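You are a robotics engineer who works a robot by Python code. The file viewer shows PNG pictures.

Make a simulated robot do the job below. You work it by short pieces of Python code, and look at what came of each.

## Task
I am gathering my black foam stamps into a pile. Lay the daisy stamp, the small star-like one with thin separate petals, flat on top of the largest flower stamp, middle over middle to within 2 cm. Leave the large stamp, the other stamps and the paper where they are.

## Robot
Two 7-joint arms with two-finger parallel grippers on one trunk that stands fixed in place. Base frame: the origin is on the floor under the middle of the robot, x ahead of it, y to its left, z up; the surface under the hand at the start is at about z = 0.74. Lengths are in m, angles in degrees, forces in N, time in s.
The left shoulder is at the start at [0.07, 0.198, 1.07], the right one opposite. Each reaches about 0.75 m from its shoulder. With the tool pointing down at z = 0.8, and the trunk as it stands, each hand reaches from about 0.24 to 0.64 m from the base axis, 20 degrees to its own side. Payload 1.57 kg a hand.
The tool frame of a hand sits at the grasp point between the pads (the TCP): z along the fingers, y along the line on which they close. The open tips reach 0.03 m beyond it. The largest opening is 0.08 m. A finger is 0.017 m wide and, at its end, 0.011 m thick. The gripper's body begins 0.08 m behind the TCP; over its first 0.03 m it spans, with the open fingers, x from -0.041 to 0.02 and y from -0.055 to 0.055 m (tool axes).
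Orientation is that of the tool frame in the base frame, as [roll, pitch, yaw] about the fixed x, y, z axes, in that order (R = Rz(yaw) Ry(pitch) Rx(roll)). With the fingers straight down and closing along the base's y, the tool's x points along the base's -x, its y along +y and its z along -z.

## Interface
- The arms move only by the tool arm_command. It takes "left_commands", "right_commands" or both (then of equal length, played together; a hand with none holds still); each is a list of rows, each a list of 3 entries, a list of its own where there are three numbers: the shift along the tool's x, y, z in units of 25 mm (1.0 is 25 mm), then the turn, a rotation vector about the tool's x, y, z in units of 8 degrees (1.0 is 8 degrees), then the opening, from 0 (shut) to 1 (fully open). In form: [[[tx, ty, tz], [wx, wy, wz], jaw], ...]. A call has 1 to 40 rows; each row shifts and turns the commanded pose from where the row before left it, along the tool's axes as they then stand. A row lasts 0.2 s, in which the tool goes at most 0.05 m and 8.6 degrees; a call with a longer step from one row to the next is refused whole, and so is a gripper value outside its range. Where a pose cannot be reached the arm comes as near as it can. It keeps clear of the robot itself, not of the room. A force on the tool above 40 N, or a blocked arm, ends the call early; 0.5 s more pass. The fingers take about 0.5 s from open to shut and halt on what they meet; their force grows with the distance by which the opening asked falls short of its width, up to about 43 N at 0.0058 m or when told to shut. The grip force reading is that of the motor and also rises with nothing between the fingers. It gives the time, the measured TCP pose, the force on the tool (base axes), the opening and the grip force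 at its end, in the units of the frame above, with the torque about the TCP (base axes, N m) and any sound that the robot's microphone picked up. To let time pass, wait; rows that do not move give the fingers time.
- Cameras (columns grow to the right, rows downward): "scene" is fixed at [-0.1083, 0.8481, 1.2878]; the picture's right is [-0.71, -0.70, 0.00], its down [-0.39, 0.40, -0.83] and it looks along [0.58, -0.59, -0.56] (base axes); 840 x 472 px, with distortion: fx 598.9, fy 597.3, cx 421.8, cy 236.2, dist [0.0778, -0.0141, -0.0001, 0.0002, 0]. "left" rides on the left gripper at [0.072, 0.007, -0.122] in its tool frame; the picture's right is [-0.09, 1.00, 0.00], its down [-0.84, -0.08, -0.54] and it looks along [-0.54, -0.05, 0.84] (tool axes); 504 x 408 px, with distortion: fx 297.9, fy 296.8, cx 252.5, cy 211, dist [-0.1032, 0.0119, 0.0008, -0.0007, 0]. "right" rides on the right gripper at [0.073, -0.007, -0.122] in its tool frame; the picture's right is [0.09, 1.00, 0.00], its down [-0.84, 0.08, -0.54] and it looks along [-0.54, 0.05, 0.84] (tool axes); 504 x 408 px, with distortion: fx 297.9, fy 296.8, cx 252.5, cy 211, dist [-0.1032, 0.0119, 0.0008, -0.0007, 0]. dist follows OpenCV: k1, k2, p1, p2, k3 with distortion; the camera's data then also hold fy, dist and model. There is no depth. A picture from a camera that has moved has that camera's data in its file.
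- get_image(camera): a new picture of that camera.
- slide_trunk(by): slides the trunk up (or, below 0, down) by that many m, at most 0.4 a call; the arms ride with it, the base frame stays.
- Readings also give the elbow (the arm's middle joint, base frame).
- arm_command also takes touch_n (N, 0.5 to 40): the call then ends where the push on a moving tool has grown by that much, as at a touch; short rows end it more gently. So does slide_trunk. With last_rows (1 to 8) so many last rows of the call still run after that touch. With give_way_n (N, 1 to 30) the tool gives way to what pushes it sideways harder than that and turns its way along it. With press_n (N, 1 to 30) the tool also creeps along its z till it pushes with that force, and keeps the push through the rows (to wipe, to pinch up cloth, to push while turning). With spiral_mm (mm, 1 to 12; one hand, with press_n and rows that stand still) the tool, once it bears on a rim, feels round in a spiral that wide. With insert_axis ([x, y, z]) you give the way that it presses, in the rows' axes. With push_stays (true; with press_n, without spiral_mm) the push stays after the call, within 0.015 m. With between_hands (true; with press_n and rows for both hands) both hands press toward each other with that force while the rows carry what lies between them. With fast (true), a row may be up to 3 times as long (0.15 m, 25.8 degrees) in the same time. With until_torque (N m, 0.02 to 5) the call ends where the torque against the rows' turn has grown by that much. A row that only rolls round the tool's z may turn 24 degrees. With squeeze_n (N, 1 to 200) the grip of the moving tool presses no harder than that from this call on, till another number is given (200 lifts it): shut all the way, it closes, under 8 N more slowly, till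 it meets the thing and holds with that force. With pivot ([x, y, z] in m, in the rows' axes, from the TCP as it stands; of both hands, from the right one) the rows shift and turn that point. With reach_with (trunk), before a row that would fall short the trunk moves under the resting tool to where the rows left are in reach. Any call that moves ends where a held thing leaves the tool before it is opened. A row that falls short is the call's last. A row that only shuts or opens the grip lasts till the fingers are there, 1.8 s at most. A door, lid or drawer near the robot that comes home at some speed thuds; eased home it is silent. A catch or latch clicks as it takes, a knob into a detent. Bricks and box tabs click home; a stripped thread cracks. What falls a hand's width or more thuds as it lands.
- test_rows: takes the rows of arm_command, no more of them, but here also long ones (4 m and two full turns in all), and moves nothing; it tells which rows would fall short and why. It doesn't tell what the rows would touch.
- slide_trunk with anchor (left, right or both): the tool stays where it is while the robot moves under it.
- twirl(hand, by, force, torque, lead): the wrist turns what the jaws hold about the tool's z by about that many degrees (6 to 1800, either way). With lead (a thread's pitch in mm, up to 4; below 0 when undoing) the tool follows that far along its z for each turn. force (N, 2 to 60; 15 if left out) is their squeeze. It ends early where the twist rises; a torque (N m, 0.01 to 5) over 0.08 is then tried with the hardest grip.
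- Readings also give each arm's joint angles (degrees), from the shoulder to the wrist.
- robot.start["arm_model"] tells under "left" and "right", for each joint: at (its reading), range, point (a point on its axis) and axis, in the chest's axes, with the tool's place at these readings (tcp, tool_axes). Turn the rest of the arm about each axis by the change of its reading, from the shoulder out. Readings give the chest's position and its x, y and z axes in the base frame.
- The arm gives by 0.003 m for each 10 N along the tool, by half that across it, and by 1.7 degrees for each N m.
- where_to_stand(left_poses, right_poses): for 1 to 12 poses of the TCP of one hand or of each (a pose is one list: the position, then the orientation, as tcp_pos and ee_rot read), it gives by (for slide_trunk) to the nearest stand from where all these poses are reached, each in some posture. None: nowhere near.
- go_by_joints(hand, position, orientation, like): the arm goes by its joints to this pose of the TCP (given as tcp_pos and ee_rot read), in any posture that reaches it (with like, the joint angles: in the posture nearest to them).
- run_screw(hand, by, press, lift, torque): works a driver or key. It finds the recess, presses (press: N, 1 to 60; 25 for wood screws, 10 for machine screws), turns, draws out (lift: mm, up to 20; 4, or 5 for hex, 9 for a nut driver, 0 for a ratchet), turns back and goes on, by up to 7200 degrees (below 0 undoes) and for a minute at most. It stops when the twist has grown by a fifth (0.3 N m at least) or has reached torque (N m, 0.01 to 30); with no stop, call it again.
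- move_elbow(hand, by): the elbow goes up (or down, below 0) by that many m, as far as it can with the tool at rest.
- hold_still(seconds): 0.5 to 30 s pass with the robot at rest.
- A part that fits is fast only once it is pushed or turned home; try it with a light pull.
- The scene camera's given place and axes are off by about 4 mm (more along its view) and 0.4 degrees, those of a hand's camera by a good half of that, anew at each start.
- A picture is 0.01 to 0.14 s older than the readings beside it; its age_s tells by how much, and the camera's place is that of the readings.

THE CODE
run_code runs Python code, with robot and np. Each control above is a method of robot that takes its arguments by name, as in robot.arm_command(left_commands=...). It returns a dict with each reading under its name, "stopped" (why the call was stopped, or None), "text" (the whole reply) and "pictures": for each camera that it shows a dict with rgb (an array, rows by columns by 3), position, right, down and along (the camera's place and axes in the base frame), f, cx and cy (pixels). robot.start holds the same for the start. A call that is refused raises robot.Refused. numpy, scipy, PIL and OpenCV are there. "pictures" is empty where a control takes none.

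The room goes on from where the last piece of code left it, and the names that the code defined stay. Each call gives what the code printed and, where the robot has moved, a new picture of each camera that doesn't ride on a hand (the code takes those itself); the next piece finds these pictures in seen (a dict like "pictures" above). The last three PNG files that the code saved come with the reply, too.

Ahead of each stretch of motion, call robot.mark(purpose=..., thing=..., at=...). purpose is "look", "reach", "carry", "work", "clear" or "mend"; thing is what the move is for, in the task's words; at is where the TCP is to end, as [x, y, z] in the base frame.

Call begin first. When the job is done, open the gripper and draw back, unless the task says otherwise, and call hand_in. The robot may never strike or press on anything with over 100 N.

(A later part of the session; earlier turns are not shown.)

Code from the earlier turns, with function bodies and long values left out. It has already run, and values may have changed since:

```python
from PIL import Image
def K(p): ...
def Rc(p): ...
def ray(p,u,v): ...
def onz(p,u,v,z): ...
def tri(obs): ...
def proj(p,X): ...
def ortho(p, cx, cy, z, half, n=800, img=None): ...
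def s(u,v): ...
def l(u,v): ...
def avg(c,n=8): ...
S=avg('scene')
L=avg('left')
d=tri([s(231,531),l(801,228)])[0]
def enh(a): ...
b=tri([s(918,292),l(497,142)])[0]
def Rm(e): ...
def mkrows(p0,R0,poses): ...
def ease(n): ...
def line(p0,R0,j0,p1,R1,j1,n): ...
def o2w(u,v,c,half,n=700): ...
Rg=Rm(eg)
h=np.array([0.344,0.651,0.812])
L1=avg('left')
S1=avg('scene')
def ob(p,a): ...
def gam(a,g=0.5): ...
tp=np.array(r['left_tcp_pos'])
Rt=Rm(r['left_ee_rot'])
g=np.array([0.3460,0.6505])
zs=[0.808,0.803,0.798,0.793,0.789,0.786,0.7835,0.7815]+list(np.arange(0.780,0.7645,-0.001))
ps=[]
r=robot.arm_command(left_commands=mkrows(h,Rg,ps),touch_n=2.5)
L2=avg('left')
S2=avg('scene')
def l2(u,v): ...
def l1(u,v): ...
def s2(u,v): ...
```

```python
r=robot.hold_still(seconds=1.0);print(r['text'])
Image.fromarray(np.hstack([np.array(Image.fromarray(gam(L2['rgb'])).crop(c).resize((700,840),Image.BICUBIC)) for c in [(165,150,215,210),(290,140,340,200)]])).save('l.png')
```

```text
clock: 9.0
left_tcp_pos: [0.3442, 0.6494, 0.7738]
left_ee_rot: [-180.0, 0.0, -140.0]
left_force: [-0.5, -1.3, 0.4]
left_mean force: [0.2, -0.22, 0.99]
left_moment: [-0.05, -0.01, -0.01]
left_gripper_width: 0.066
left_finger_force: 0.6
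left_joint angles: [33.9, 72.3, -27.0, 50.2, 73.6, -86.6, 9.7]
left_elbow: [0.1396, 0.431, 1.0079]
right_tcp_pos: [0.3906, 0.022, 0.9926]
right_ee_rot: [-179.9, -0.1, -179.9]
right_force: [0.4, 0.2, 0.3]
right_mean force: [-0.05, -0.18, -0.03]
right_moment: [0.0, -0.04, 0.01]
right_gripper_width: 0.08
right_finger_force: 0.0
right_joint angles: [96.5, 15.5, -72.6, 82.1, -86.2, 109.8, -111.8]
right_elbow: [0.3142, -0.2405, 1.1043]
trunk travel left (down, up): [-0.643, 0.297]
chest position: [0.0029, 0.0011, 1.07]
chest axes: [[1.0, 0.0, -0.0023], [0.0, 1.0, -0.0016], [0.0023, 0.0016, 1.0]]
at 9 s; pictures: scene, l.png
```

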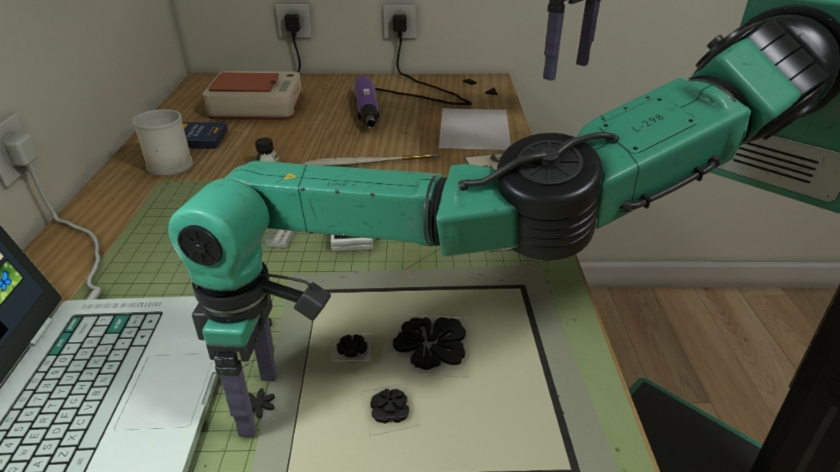

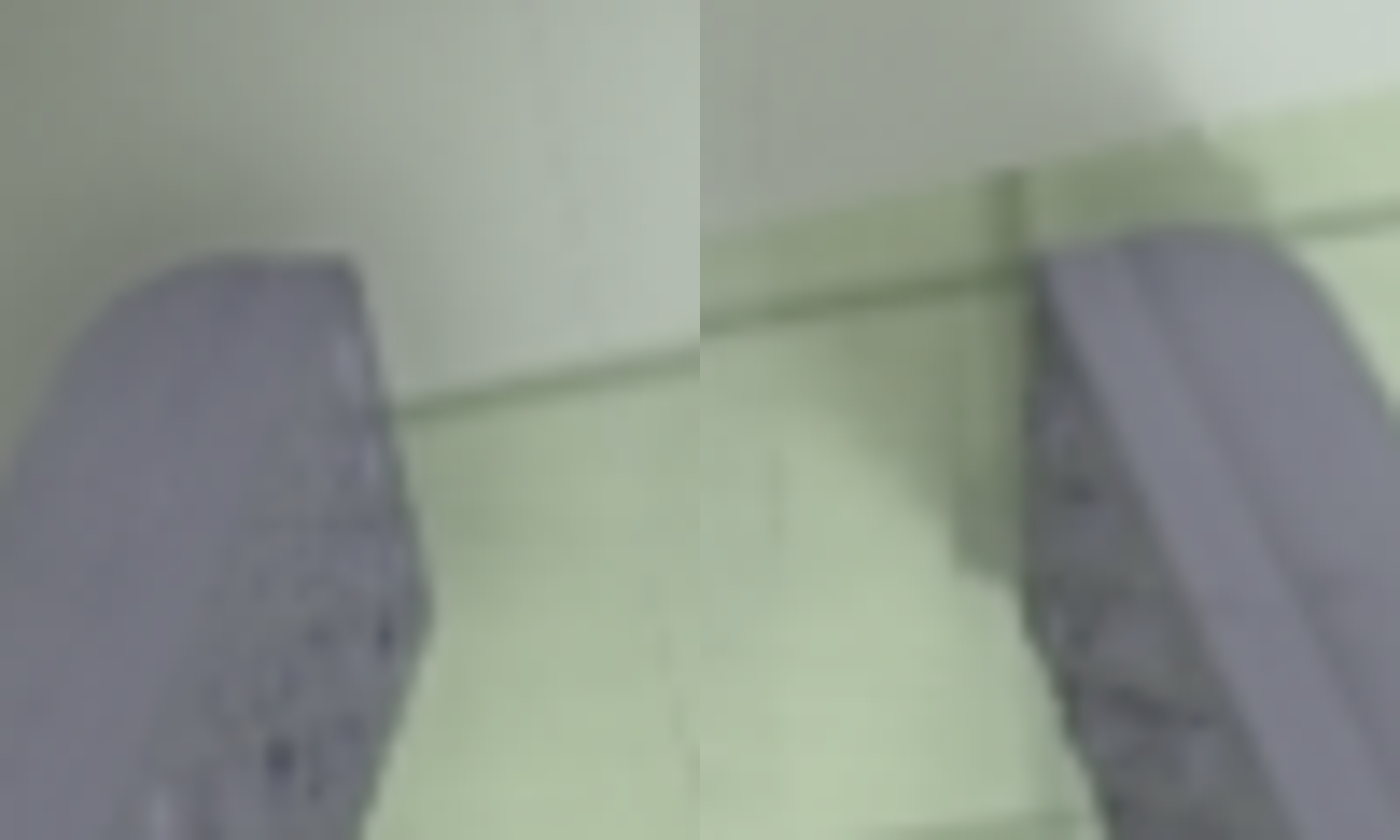

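```python
robot.mark(purpose='reach',thing='daisy stamp',at=[0.3445,0.6497,0.7746])
rows=[[[-0.0004/0.025,0,-0.001/0.025],[0,0,0],0.8],[[0,0,0],[0,0,0],0.7],[[0,0,0],[0,0,0],0.0],[[0,0,0],[0,0,0],0.0]]
r=robot.arm_command(left_commands=rows,squeeze_n=6)
print(r['text'])
L3=avg('left'); S3=avg('scene')
Image.fromarray(gam(L3['rgb'])).crop((160,115,360,235)).resize((1400,840),Image.BICUBIC).save('l.png')
Image.fromarray(gam(S3['rgb'])).crop((200,340,320,460)).resize((840,840),Image.BICUBIC).save('s.png')
```

```text
clock: 11.5
left_tcp_pos: [0.3462, 0.6508, 0.7755]
left_ee_rot: [-180.0, -0.1, -140.0]
left_force: [0.5, -0.5, 0.1]
left_mean force: [-0.04, -0.08, 0.23]
left_moment: [-0.01, -0.04, 0.02]
left_gripper_width: 0.0465
left_finger_force: 5.4
left_joint angles: [34.9, 71.8, -27.1, 49.3, 73.0, -87.0, 9.2]
left_elbow: [0.1412, 0.4335, 1.0089]
right_tcp_pos: [0.3908, 0.0221, 0.9925]
right_ee_rot: [-179.9, -0.1, -179.9]
right_force: [-0.1, -0.7, -0.4]
right_mean force: [-0.01, -0.07, -0.09]
right_moment: [0.01, 0.01, -0.02]
right_gripper_width: 0.08
right_finger_force: 0.0
right_joint angles: [96.5, 15.5, -72.6, 82.1, -86.2, 109.8, -111.8]
right_elbow: [0.3142, -0.2405, 1.1043]
left joints allow a turn about the tool's z of: [180.0, -170.0]
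trunk travel left (down, up): [-0.643, 0.297]
chest position: [0.0033, 0.0018, 1.0702]
chest axes: [[1.0, 0.0, -0.0026], [0.0, 1.0, -0.0019], [0.0026, 0.0019, 1.0]]
at 12 s; pictures: scene, l.png, s.png
```

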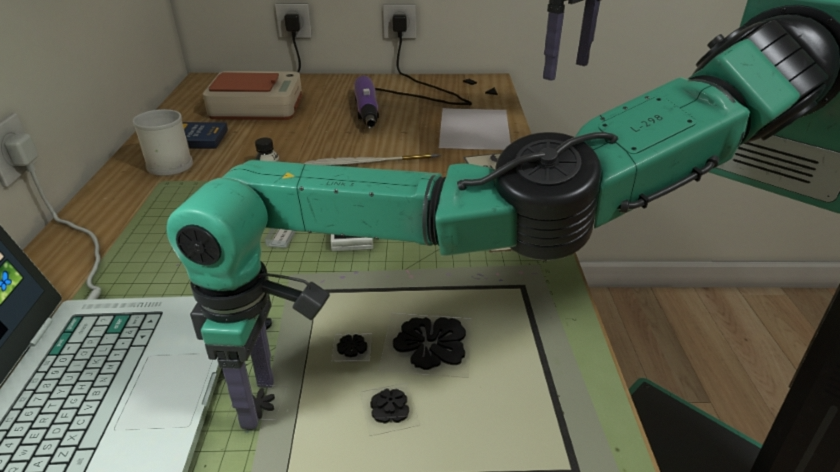

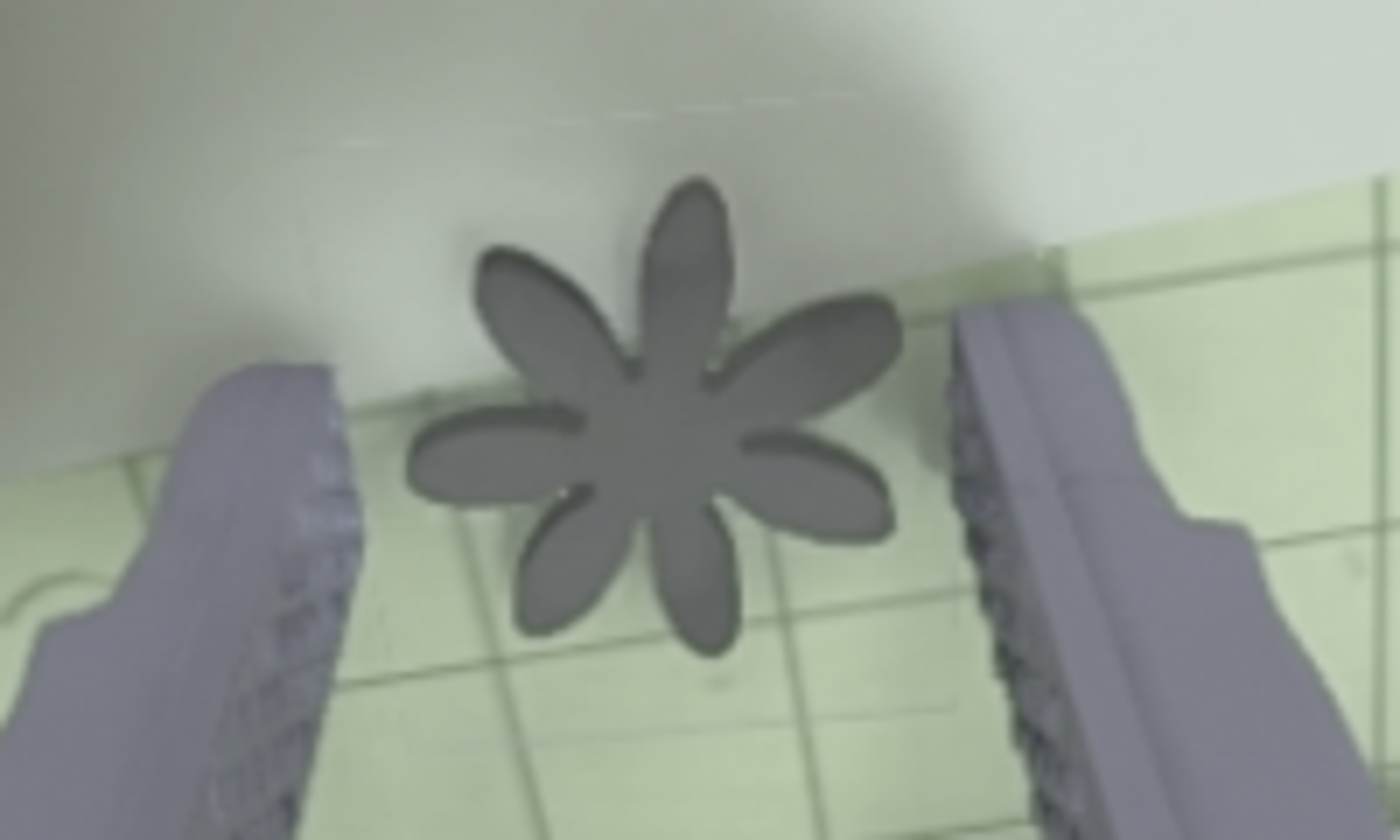

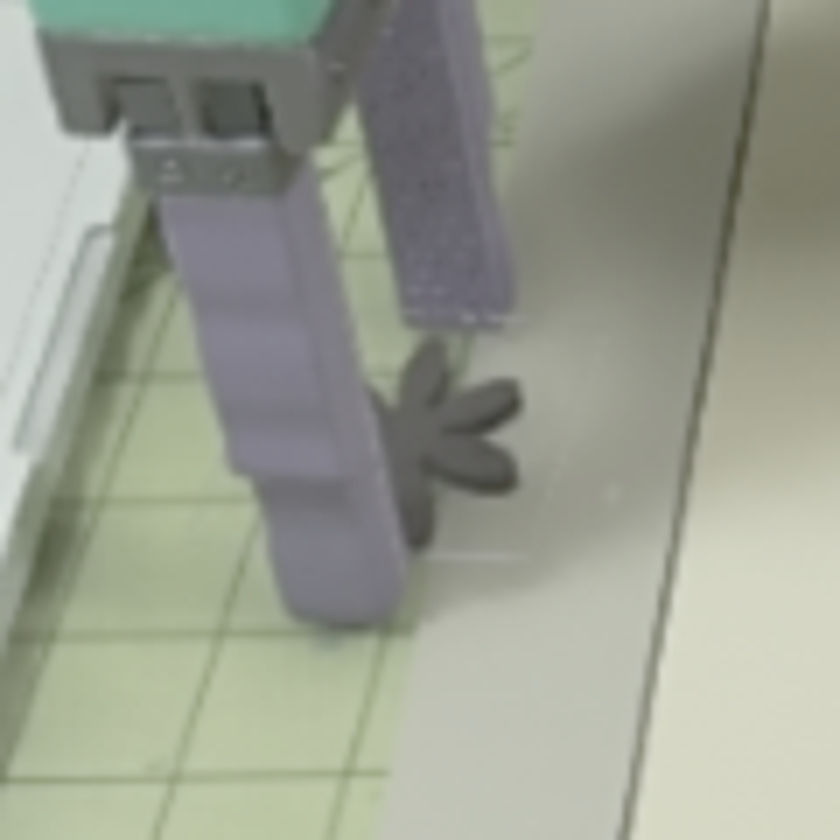

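```python
pc=np.array(r['left_tcp_pos'])
up=pc+[-0.002,-0.005,0.035]
robot.mark(purpose='carry',thing='daisy stamp',at=up.tolist())
ps=[(pc+np.array([-0.002*t**3,-0.005*t**3,0.035*t]),Rg,0) for t in ease(6)]
r=robot.arm_command(left_commands=mkrows(pc,Rg,ps))
print(r['text'])
L4=avg('left'); S4=avg('scene')
Image.fromarray(gam(L4['rgb'])).crop((160,115,360,235)).resize((1400,840),Image.BICUBIC).save('l.png')
Image.fromarray(gam(S4['rgb'])).crop((200,320,320,440)).resize((840,840),Image.BICUBIC).save('s.png')
from scipy import ndimage as ni
for p in (S,L):
    o=ortho(p,b[0],b[1],0.748,0.1,700).mean(2)<60
    lab,n=ni.label(ni.binary_closing(o,iterations=6)); k=np.argmax(ni.sum(o,lab,range(1,n+1)))+1
    v,u=np.nonzero(ni.binary_fill_holes(lab==k)); print(o2w(u.mean(),v.mean(),b,0.1),o2w((u.min()+u.max())/2,(v.min()+v.max())/2,b,0.1))
```

```text
clock: 13.1
left_tcp_pos: [0.3427, 0.6444, 0.8098]
left_ee_rot: [179.9, -0.1, -140.0]
left_force: [0.2, 0.0, -1.1]
left_moment: [0.05, 0.02, 0.01]
left_gripper_width: 0.0465
left_finger_force: 5.3
left_joint angles: [30.2, 77.9, -24.0, 57.9, 77.6, -90.0, 13.4]
left_elbow: [0.1221, 0.4377, 1.0252]
right_tcp_pos: [0.3906, 0.0222, 0.9925]
right_ee_rot: [-179.9, -0.1, -179.9]
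right_force: [-0.1, -0.3, -0.6]
right_moment: [-0.02, 0.02, 0.0]
right_gripper_width: 0.08
right_finger_force: 0.0
right_joint angles: [96.5, 15.5, -72.6, 82.1, -86.2, 109.8, -111.9]
right_elbow: [0.3142, -0.2405, 1.1043]
left joints allow a turn about the tool's z of: [180.0, -160.0]
trunk travel left (down, up): [-0.643, 0.297]
chest position: [0.0031, 0.0018, 1.0703]
chest axes: [[1.0, 0.0, -0.0024], [0.0, 1.0, -0.0019], [0.0024, 0.0019, 1.0]]
[0.27234501 0.44167908 0.74560977] [0.27120303 0.43915849 0.74560977]
[0.27395761 0.44277587 0.74560977] [0.27291977 0.44044604 0.74560977]
at 13 s; pictures: scene, l.png, s.png
```

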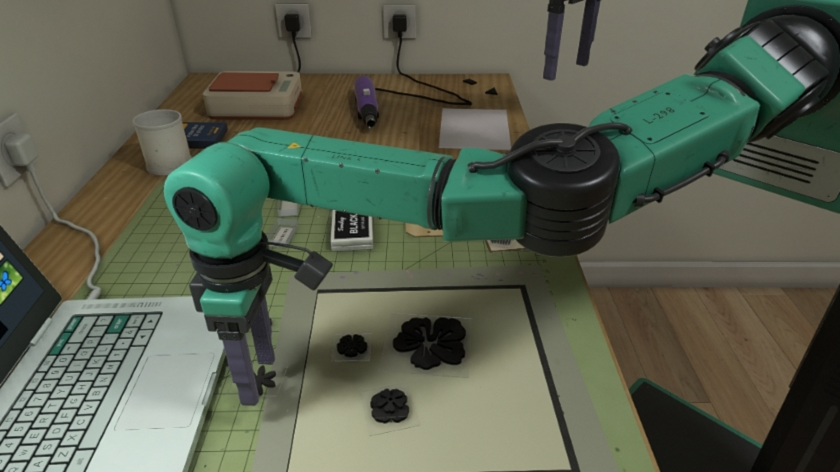

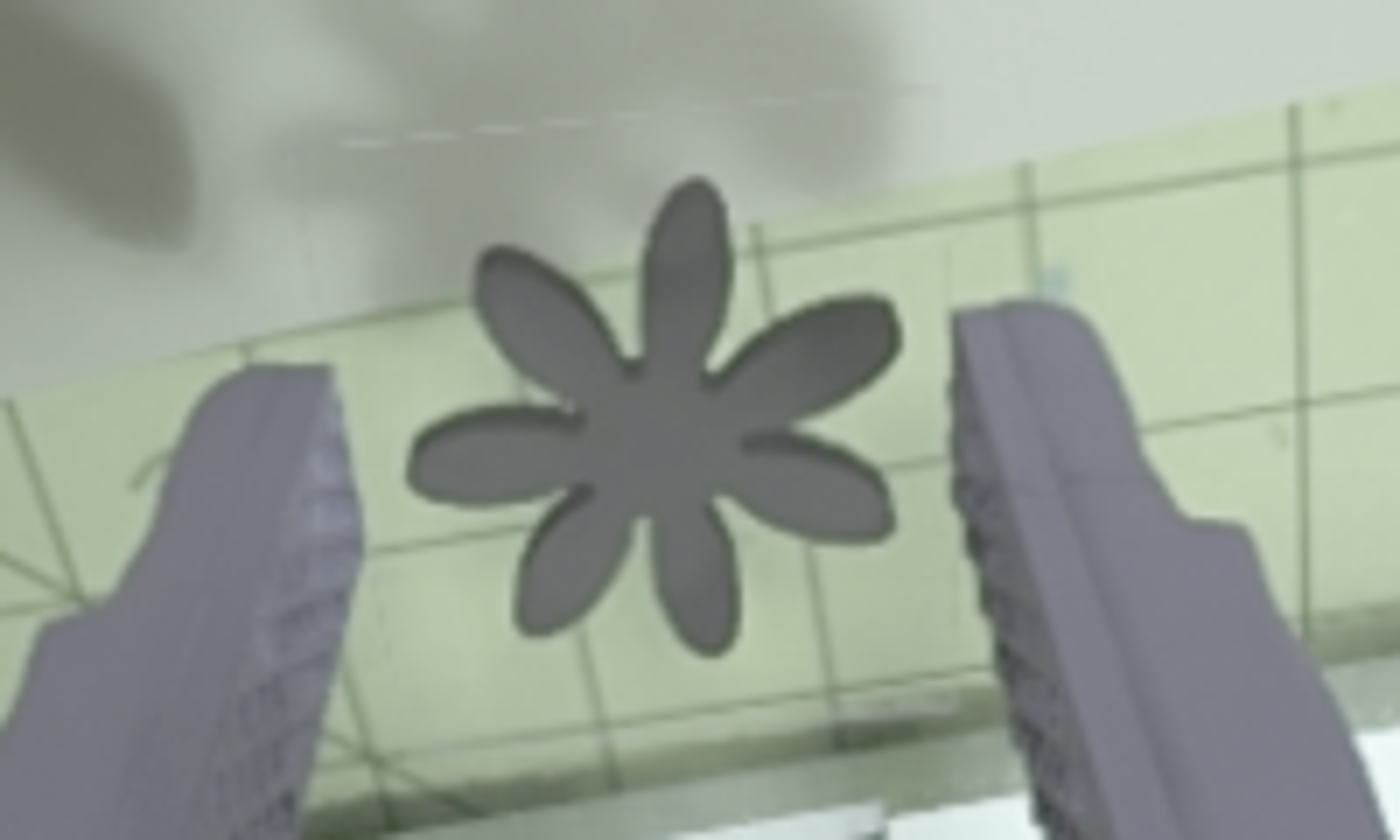

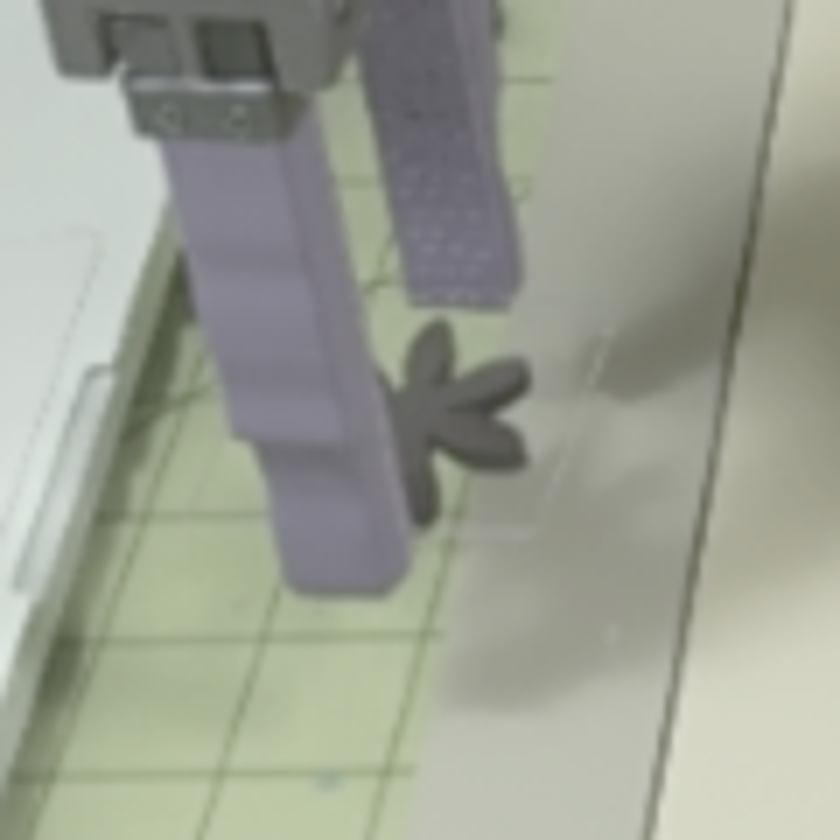

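```python
pc=np.array(r['left_tcp_pos'])
T=np.array([0.2738,0.4425,0.795])
robot.mark(purpose='carry',thing='daisy stamp',at=T.tolist())
ps=[]
for t in ease(13):
    q=pc+(T-pc)*t; q[2]=pc[2]+(T[2]-pc[2])*t**4+0.008*np.sin(np.pi*t); ps.append((q,Rg,0))
rows=mkrows(pc,Rg,ps)
tx=robot.test_rows(left_commands=rows)['text'];print(tx)
if 'every row' in tx:
    r=robot.arm_command(left_commands=rows)
    print(r['text'])
    L5=avg('left'); S5=avg('scene')
    Image.fromarray(gam(L5['rgb'])).crop((130,60,390,260)).resize((1300,1000),Image.BICUBIC).save('l.png')
    Image.fromarray(gam(S5['rgb'])).crop((370,270,490,390)).resize((840,840),Image.BICUBIC).save('s.png')
```

```text
every row is in reach
clock: 16.5
left_tcp_pos: [0.2746, 0.4438, 0.7959]
left_ee_rot: [-179.9, -0.1, -140.2]
left_force: [0.6, -1.4, 0.0]
left_moment: [0.02, -0.02, 0.03]
left_gripper_width: 0.0465
left_finger_force: 5.7
left_joint angles: [13.7, 127.8, -49.7, 131.0, 103.8, -44.1, 53.7]
left_elbow: [0.0534, 0.408, 1.2068]
right_tcp_pos: [0.3905, 0.0221, 0.9925]
right_ee_rot: [-179.9, -0.1, -179.9]
right_force: [1.1, 0.0, -0.2]
right_moment: [-0.02, -0.01, -0.03]
right_gripper_width: 0.08
right_finger_force: 0.0
right_joint angles: [96.5, 15.4, -72.6, 81.9, -86.2, 109.8, -111.9]
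right_elbow: [0.3141, -0.2439, 1.1082]
left joints allow a turn about the tool's z of: [220.0, -140.0]
trunk travel left (down, up): [-0.643, 0.297]
chest position: [0.0024, 0.0018, 1.0702]
chest axes: [[1.0, 0.0, -0.002], [0.0, 1.0, -0.0014], [0.002, 0.0014, 1.0]]
at 17 s; pictures: scene, l.png, s.png
```

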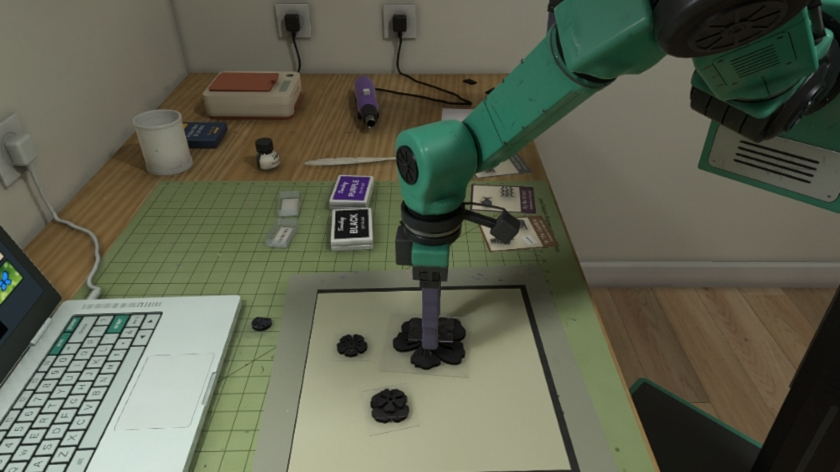

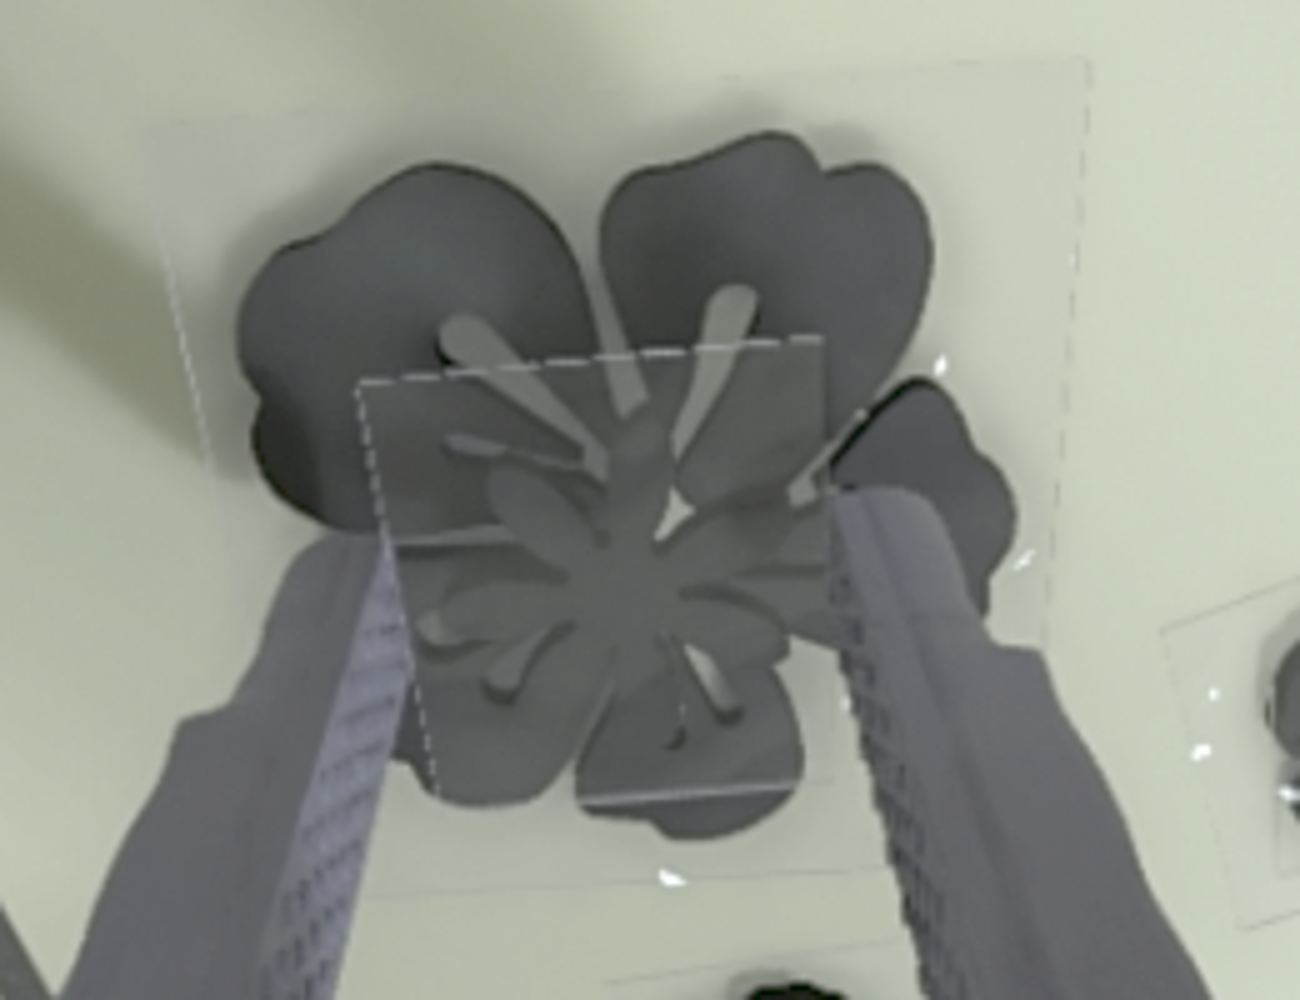

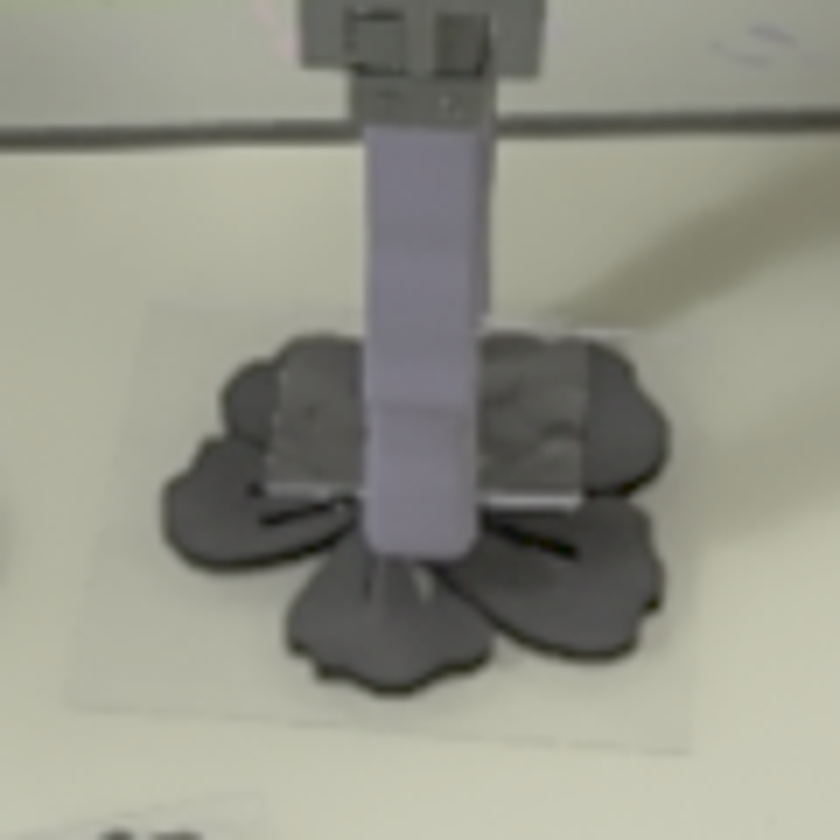

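```python
def l5(u,v): return (L5,130+(u+.5)/5-.5,60+(v+.5)/5-.5)
print('daisy',onz(*l5(625,588),0.7959-0.0275))
zs=[0.792,0.789,0.7865,0.7845]+list(np.arange(0.783,0.7735,-0.001))
robot.mark(purpose='carry',thing='daisy stamp',at=[T[0],T[1],0.779])
r=robot.arm_command(left_commands=mkrows(T,Rg,[(np.r_[T[:2],z],Rg,0) for z in zs]),touch_n=2.0)
print(r['text'])
L6=avg('left'); S6=avg('scene')
Image.fromarray(gam(L6['rgb'])).crop((130,60,390,260)).resize((1300,1000),Image.BICUBIC).save('l.png')
Image.fromarray(gam(S6['rgb'])).crop((370,270,490,390)).resize((840,840),Image.BICUBIC).save('s.png')
```

```text
daisy [0.27443914 0.44459954 0.7684    ]
clock: 18.9
left_tcp_pos: [0.2761, 0.4428, 0.7813]
left_ee_rot: [-179.9, -0.1, -140.2]
left_force: [0.6, -0.2, 0.1]
left_moment: [0.01, 0.0, -0.02]
left_gripper_width: 0.0465
left_finger_force: 6.0
left_joint angles: [11.7, 125.7, -50.1, 130.2, 100.9, -42.5, 55.4]
left_elbow: [0.0616, 0.4135, 1.1964]
right_tcp_pos: [0.3906, 0.0224, 0.9925]
right_ee_rot: [-179.9, -0.1, -179.9]
right_force: [0.1, 0.1, 0.3]
right_moment: [-0.01, -0.01, -0.03]
right_gripper_width: 0.08
right_finger_force: 0.1
right_joint angles: [96.5, 15.4, -72.6, 81.9, -86.2, 109.8, -111.9]
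right_elbow: [0.3141, -0.2439, 1.1082]
left joints allow a turn about the tool's z of: [230.0, -140.0]
trunk travel left (down, up): [-0.643, 0.297]
chest position: [0.0025, 0.0019, 1.0702]
chest axes: [[1.0, 0.0, -0.0021], [0.0, 1.0, -0.0015], [0.0021, 0.0015, 1.0]]
stopped in row 10 (left hand): the force on the tool changed by as much as was asked; the commanded pose now lies on the row's line, as far along as the tool got
at 19 s; pictures: scene, l.png, s.png
```

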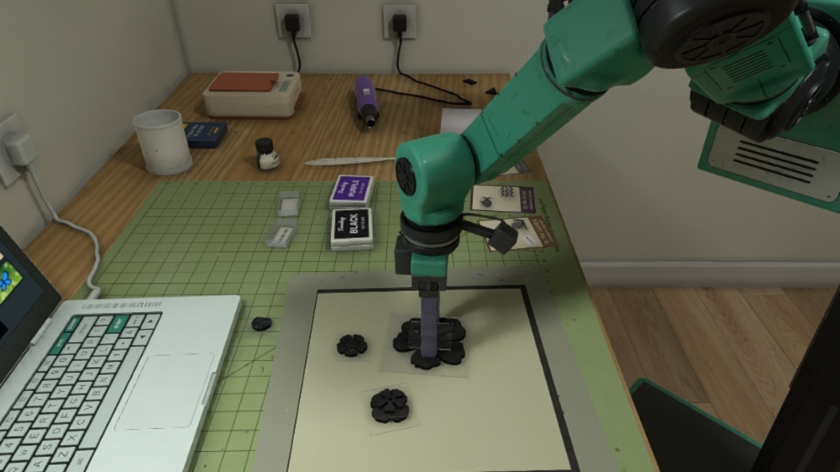

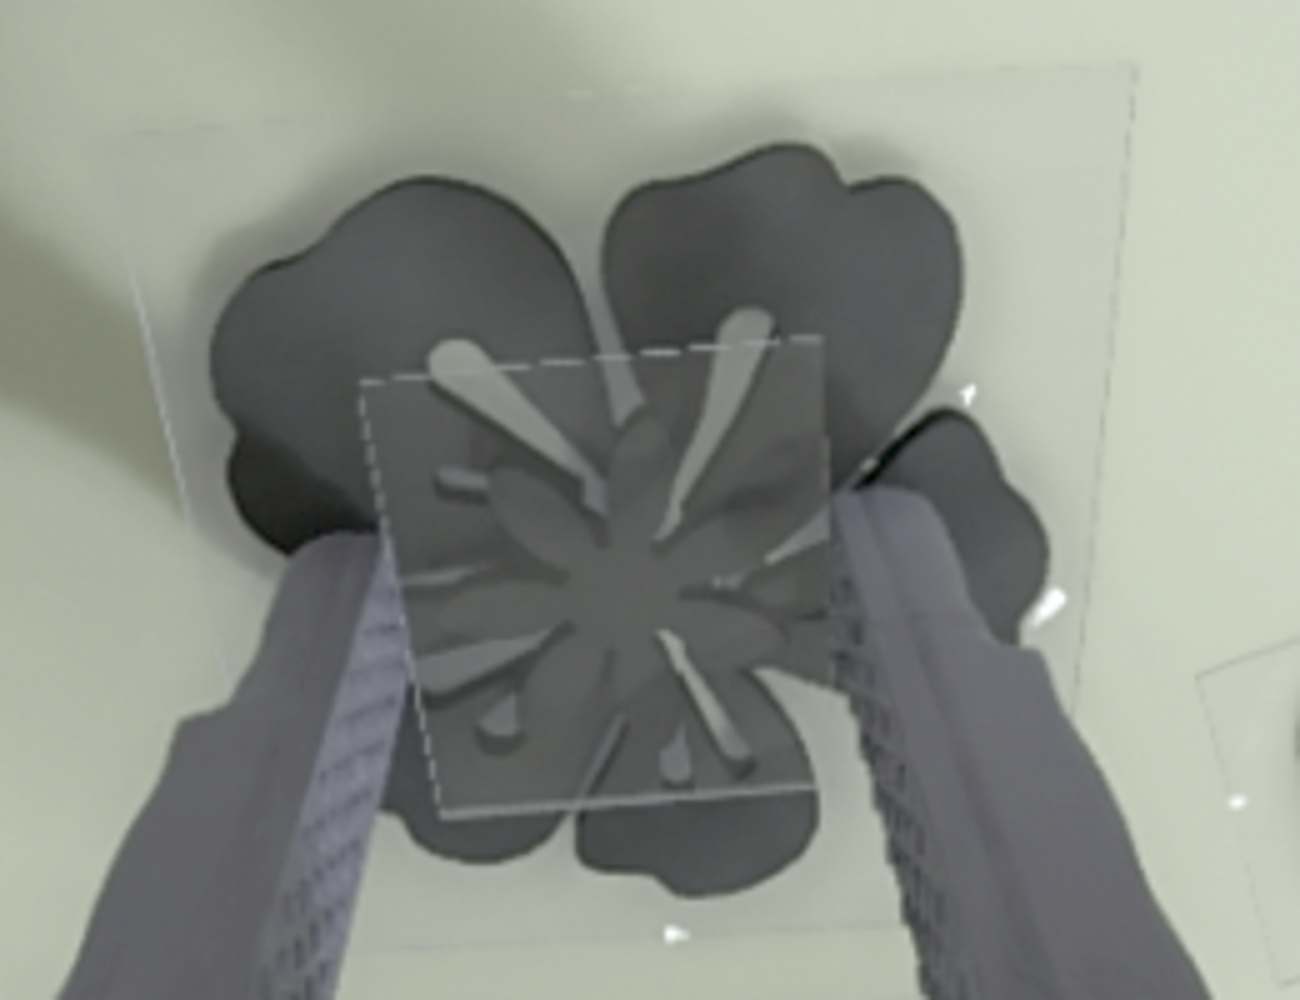

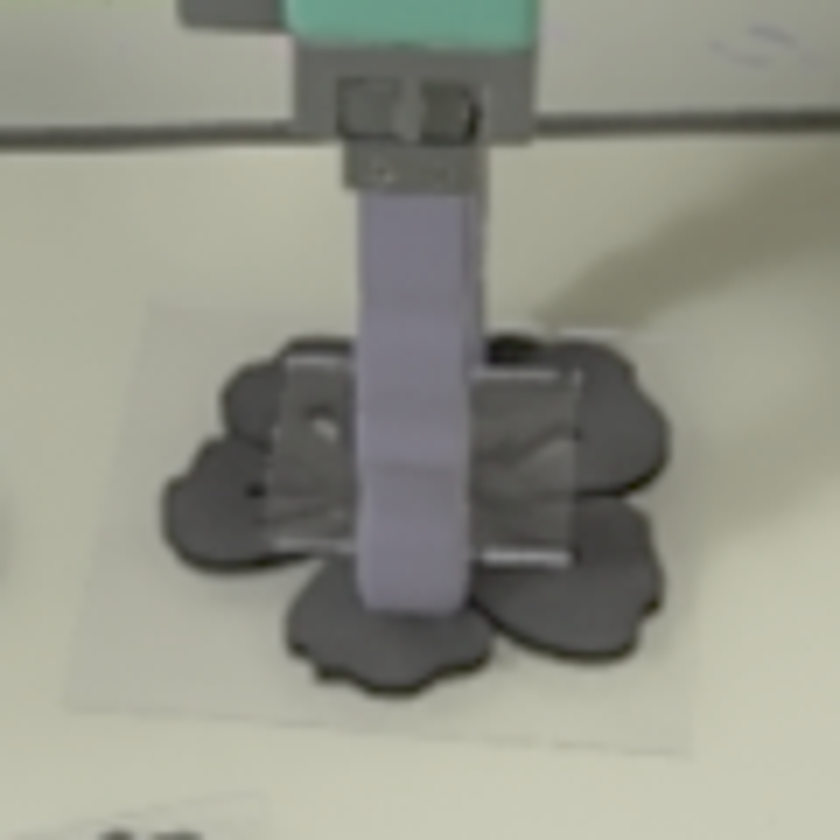

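```python
pc=np.array(r['left_tcp_pos']); up=pc+[0,0,0.13]
robot.mark(purpose='clear',thing='daisy stamp',at=up.tolist())
ps=[(pc,Rg,0.74)]+line(pc,Rg,0.74,up,Rg,1.0,8)
r=robot.arm_command(left_commands=mkrows(pc,Rg,ps))
print(r['text'])
L7=avg('left'); S7=avg('scene')
Image.fromarray(np.hstack([gam(ortho(p,b[0],b[1],0.750,0.08,700)) for p in (S7,L7)])).save('a.png')
Image.fromarray(np.vstack([np.array(Image.fromarray(gam(p['rgb'],0.6)).crop((220,280,560,450)).resize((1190,595),Image.BICUBIC)) for p in (S,S7)])).save('s.png')
Image.fromarray(L7['rgb']).resize((1008,816),Image.BICUBIC).save('l.png')
```

```text
clock: 21.4
left_tcp_pos: [0.2751, 0.4433, 0.9107]
left_ee_rot: [-179.8, 0.2, -140.0]
left_force: [-0.9, -0.2, -0.4]
left_moment: [0.0, -0.03, 0.03]
left_gripper_width: 0.0795
left_finger_force: 0.1
left_joint angles: [33.1, 135.6, -42.5, 130.7, 119.7, -66.9, 45.6]
left_elbow: [-0.005, 0.3876, 1.2216]
right_tcp_pos: [0.3905, 0.0221, 0.9925]
right_ee_rot: [-179.9, -0.1, -179.9]
right_force: [-0.3, 0.1, 0.1]
right_moment: [-0.04, 0.0, -0.02]
right_gripper_width: 0.08
right_finger_force: 0.1
right_joint angles: [96.5, 15.4, -72.7, 81.9, -86.2, 109.7, -111.9]
right_elbow: [0.3141, -0.2439, 1.1082]
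left joints allow a turn about the tool's z of: [220.0, -130.0]
trunk travel left (down, up): [-0.643, 0.297]
chest position: [0.0016, 0.001, 1.0701]
chest axes: [[1.0, 0.0, -0.0019], [0.0, 1.0, -0.0012], [0.0019, 0.0012, 1.0]]
at 21 s; pictures: scene, a.png, s.png, l.png
```

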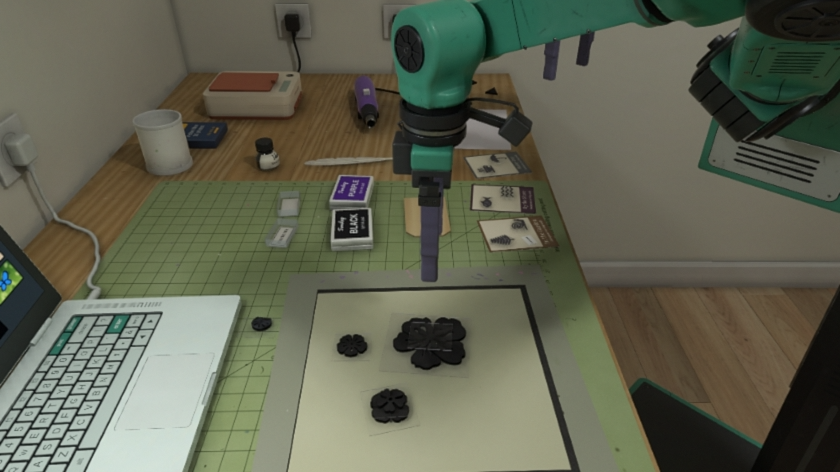

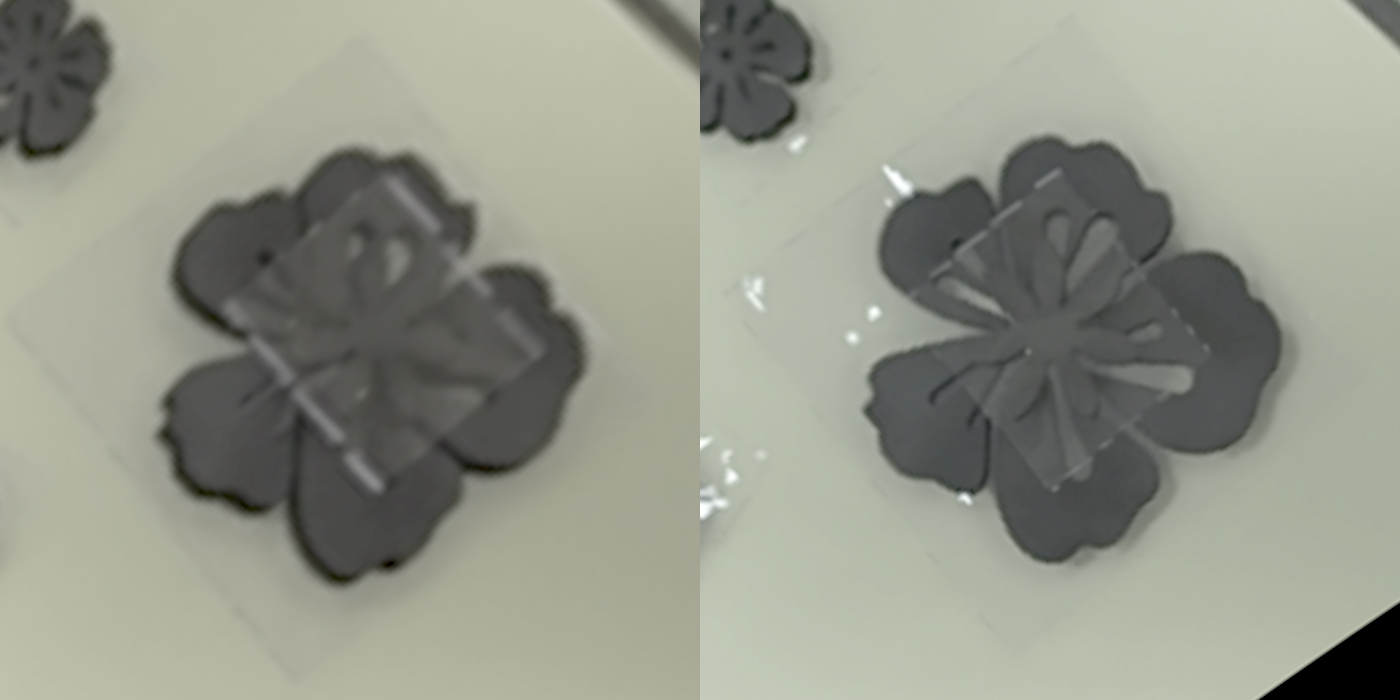

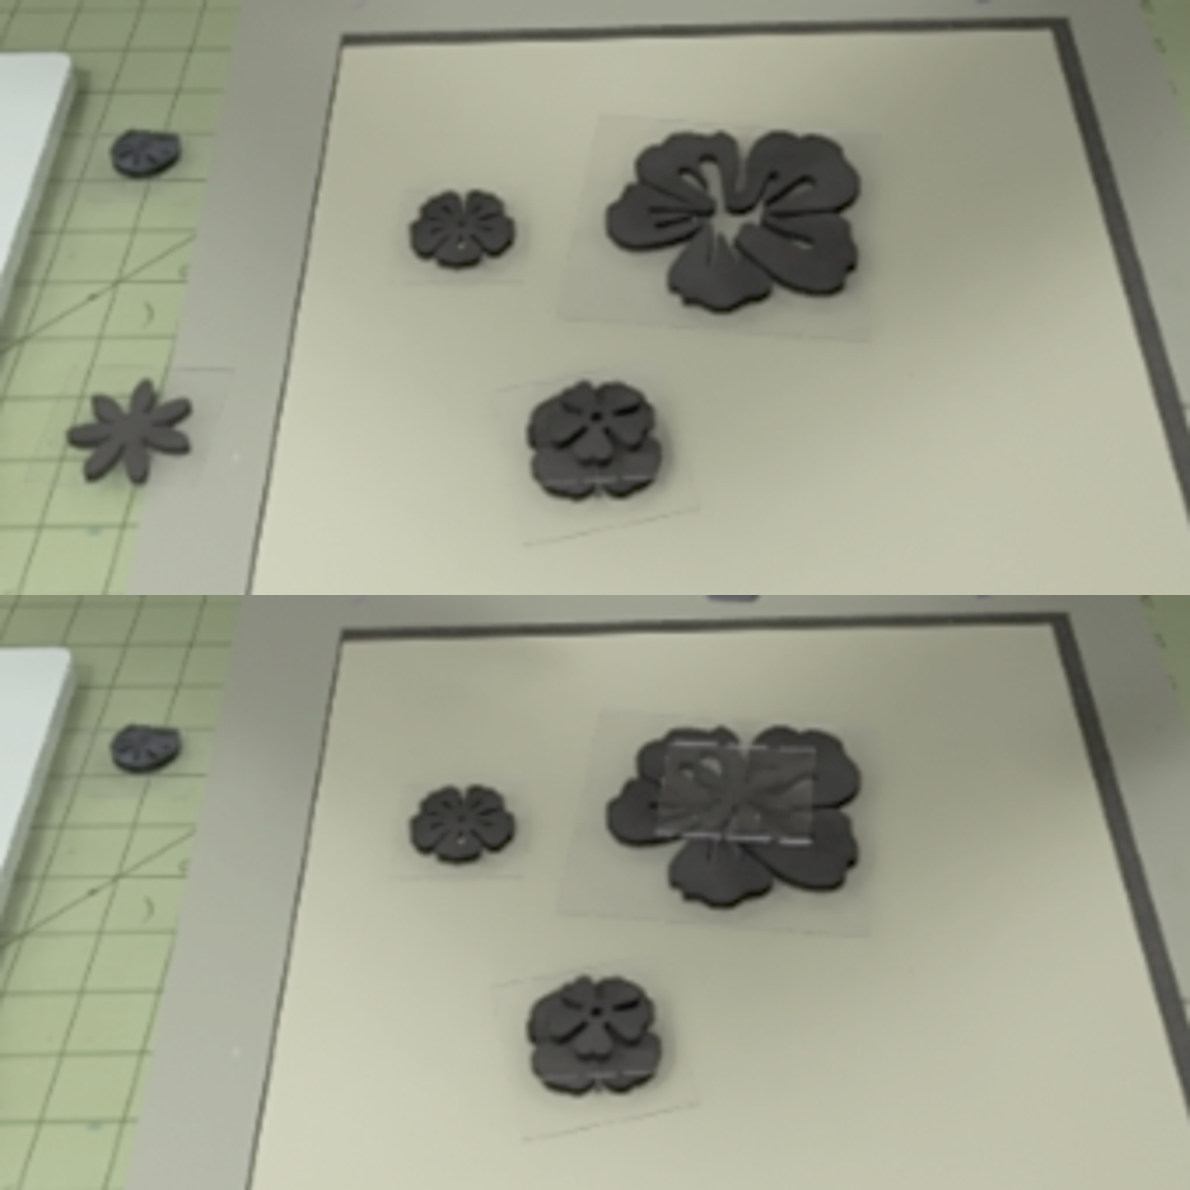

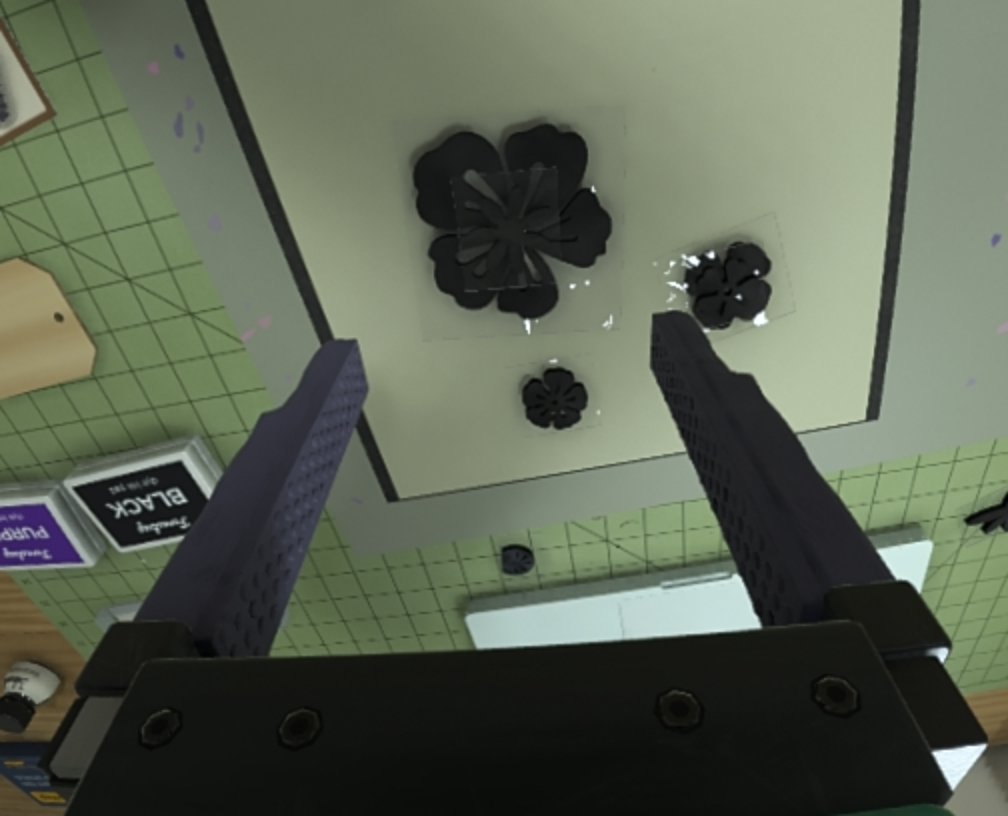

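```python
c=[b[0],b[1],0.750]
def o7(p,a): return (p,*proj(p,o2w(*a,c,0.08))[0])
for a,bb in [((388,175),(358,170)),((545,352),(510,350)),((378,492),(355,490)),((222,302),(208,300))]:
    print(tri([o7(S7,a),o7(L7,bb)]))
print('daisy middle',tri([o7(S7,(372,335)),o7(L7,(348,335))]))
Image.fromarray(gam(L7['rgb'])).crop((444,225,504,295)).resize((720,840),Image.BICUBIC).save('l.png')
Image.fromarray(np.hstack([gam(ortho(p,0.23,0.83,0.747,0.09,600)) for p in (L7,L1)])).save('a.png')
```

```text
(array([0.31100799, 0.44185505, 0.75625108]), [0.0018, 0.0018])
(array([0.27041005, 0.40755964, 0.75711119]), [0.0022, 0.0022])
(array([0.24005832, 0.44286462, 0.75412183]), [0.0015, 0.0015])
(array([0.28380023, 0.47681402, 0.75261251]), [0.0009, 0.0009])
daisy middle (array([0.27503395, 0.44451957, 0.75486242]), [0.0013, 0.0013])
at 21 s; pictures: l.png, a.png
```

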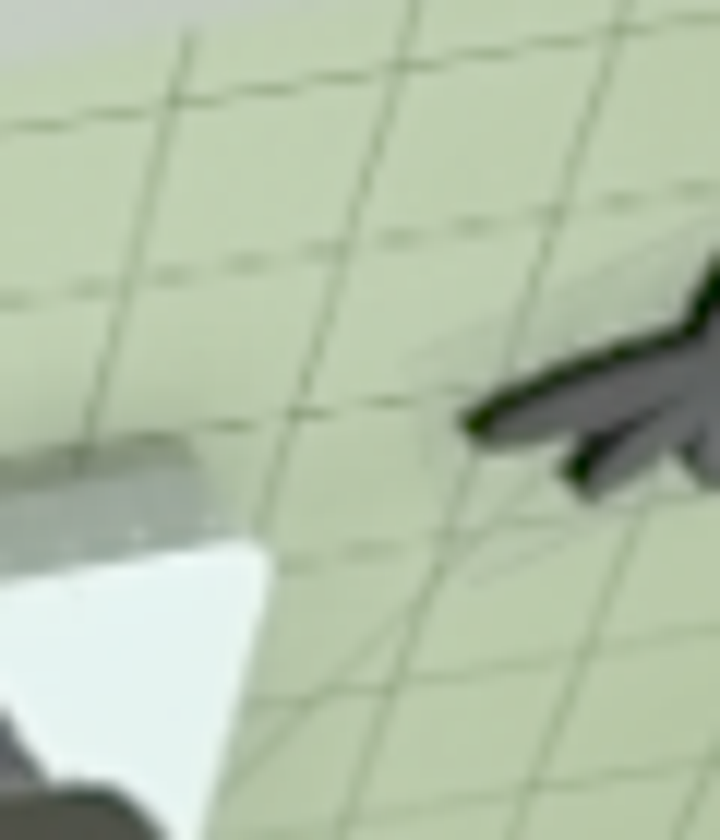

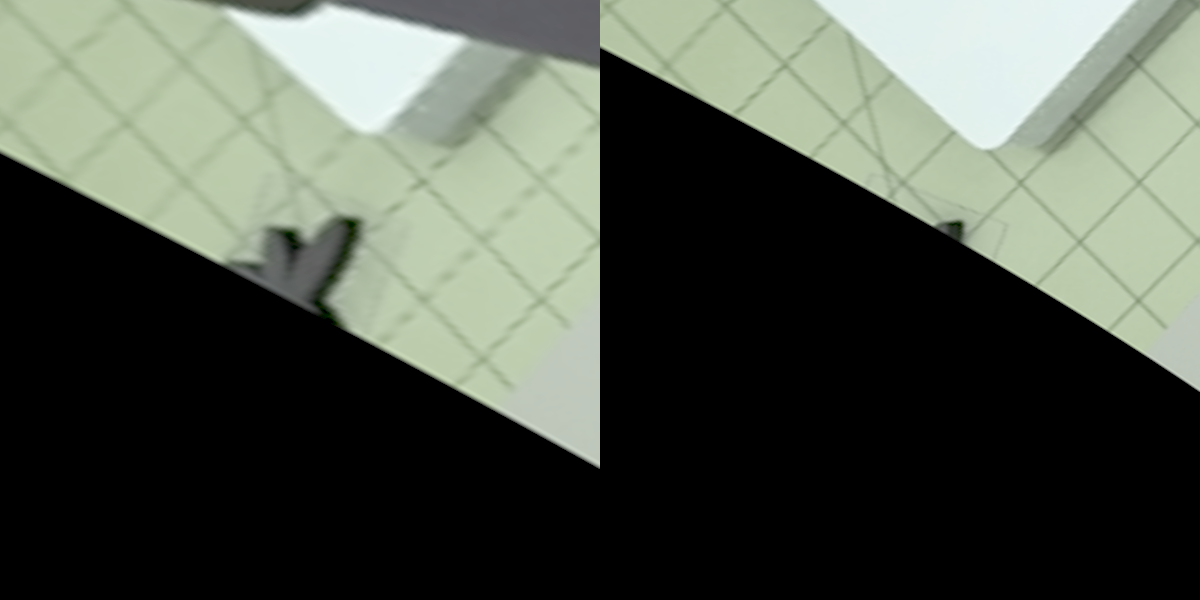

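Request:
hand_in()

```text
Handed in.
```

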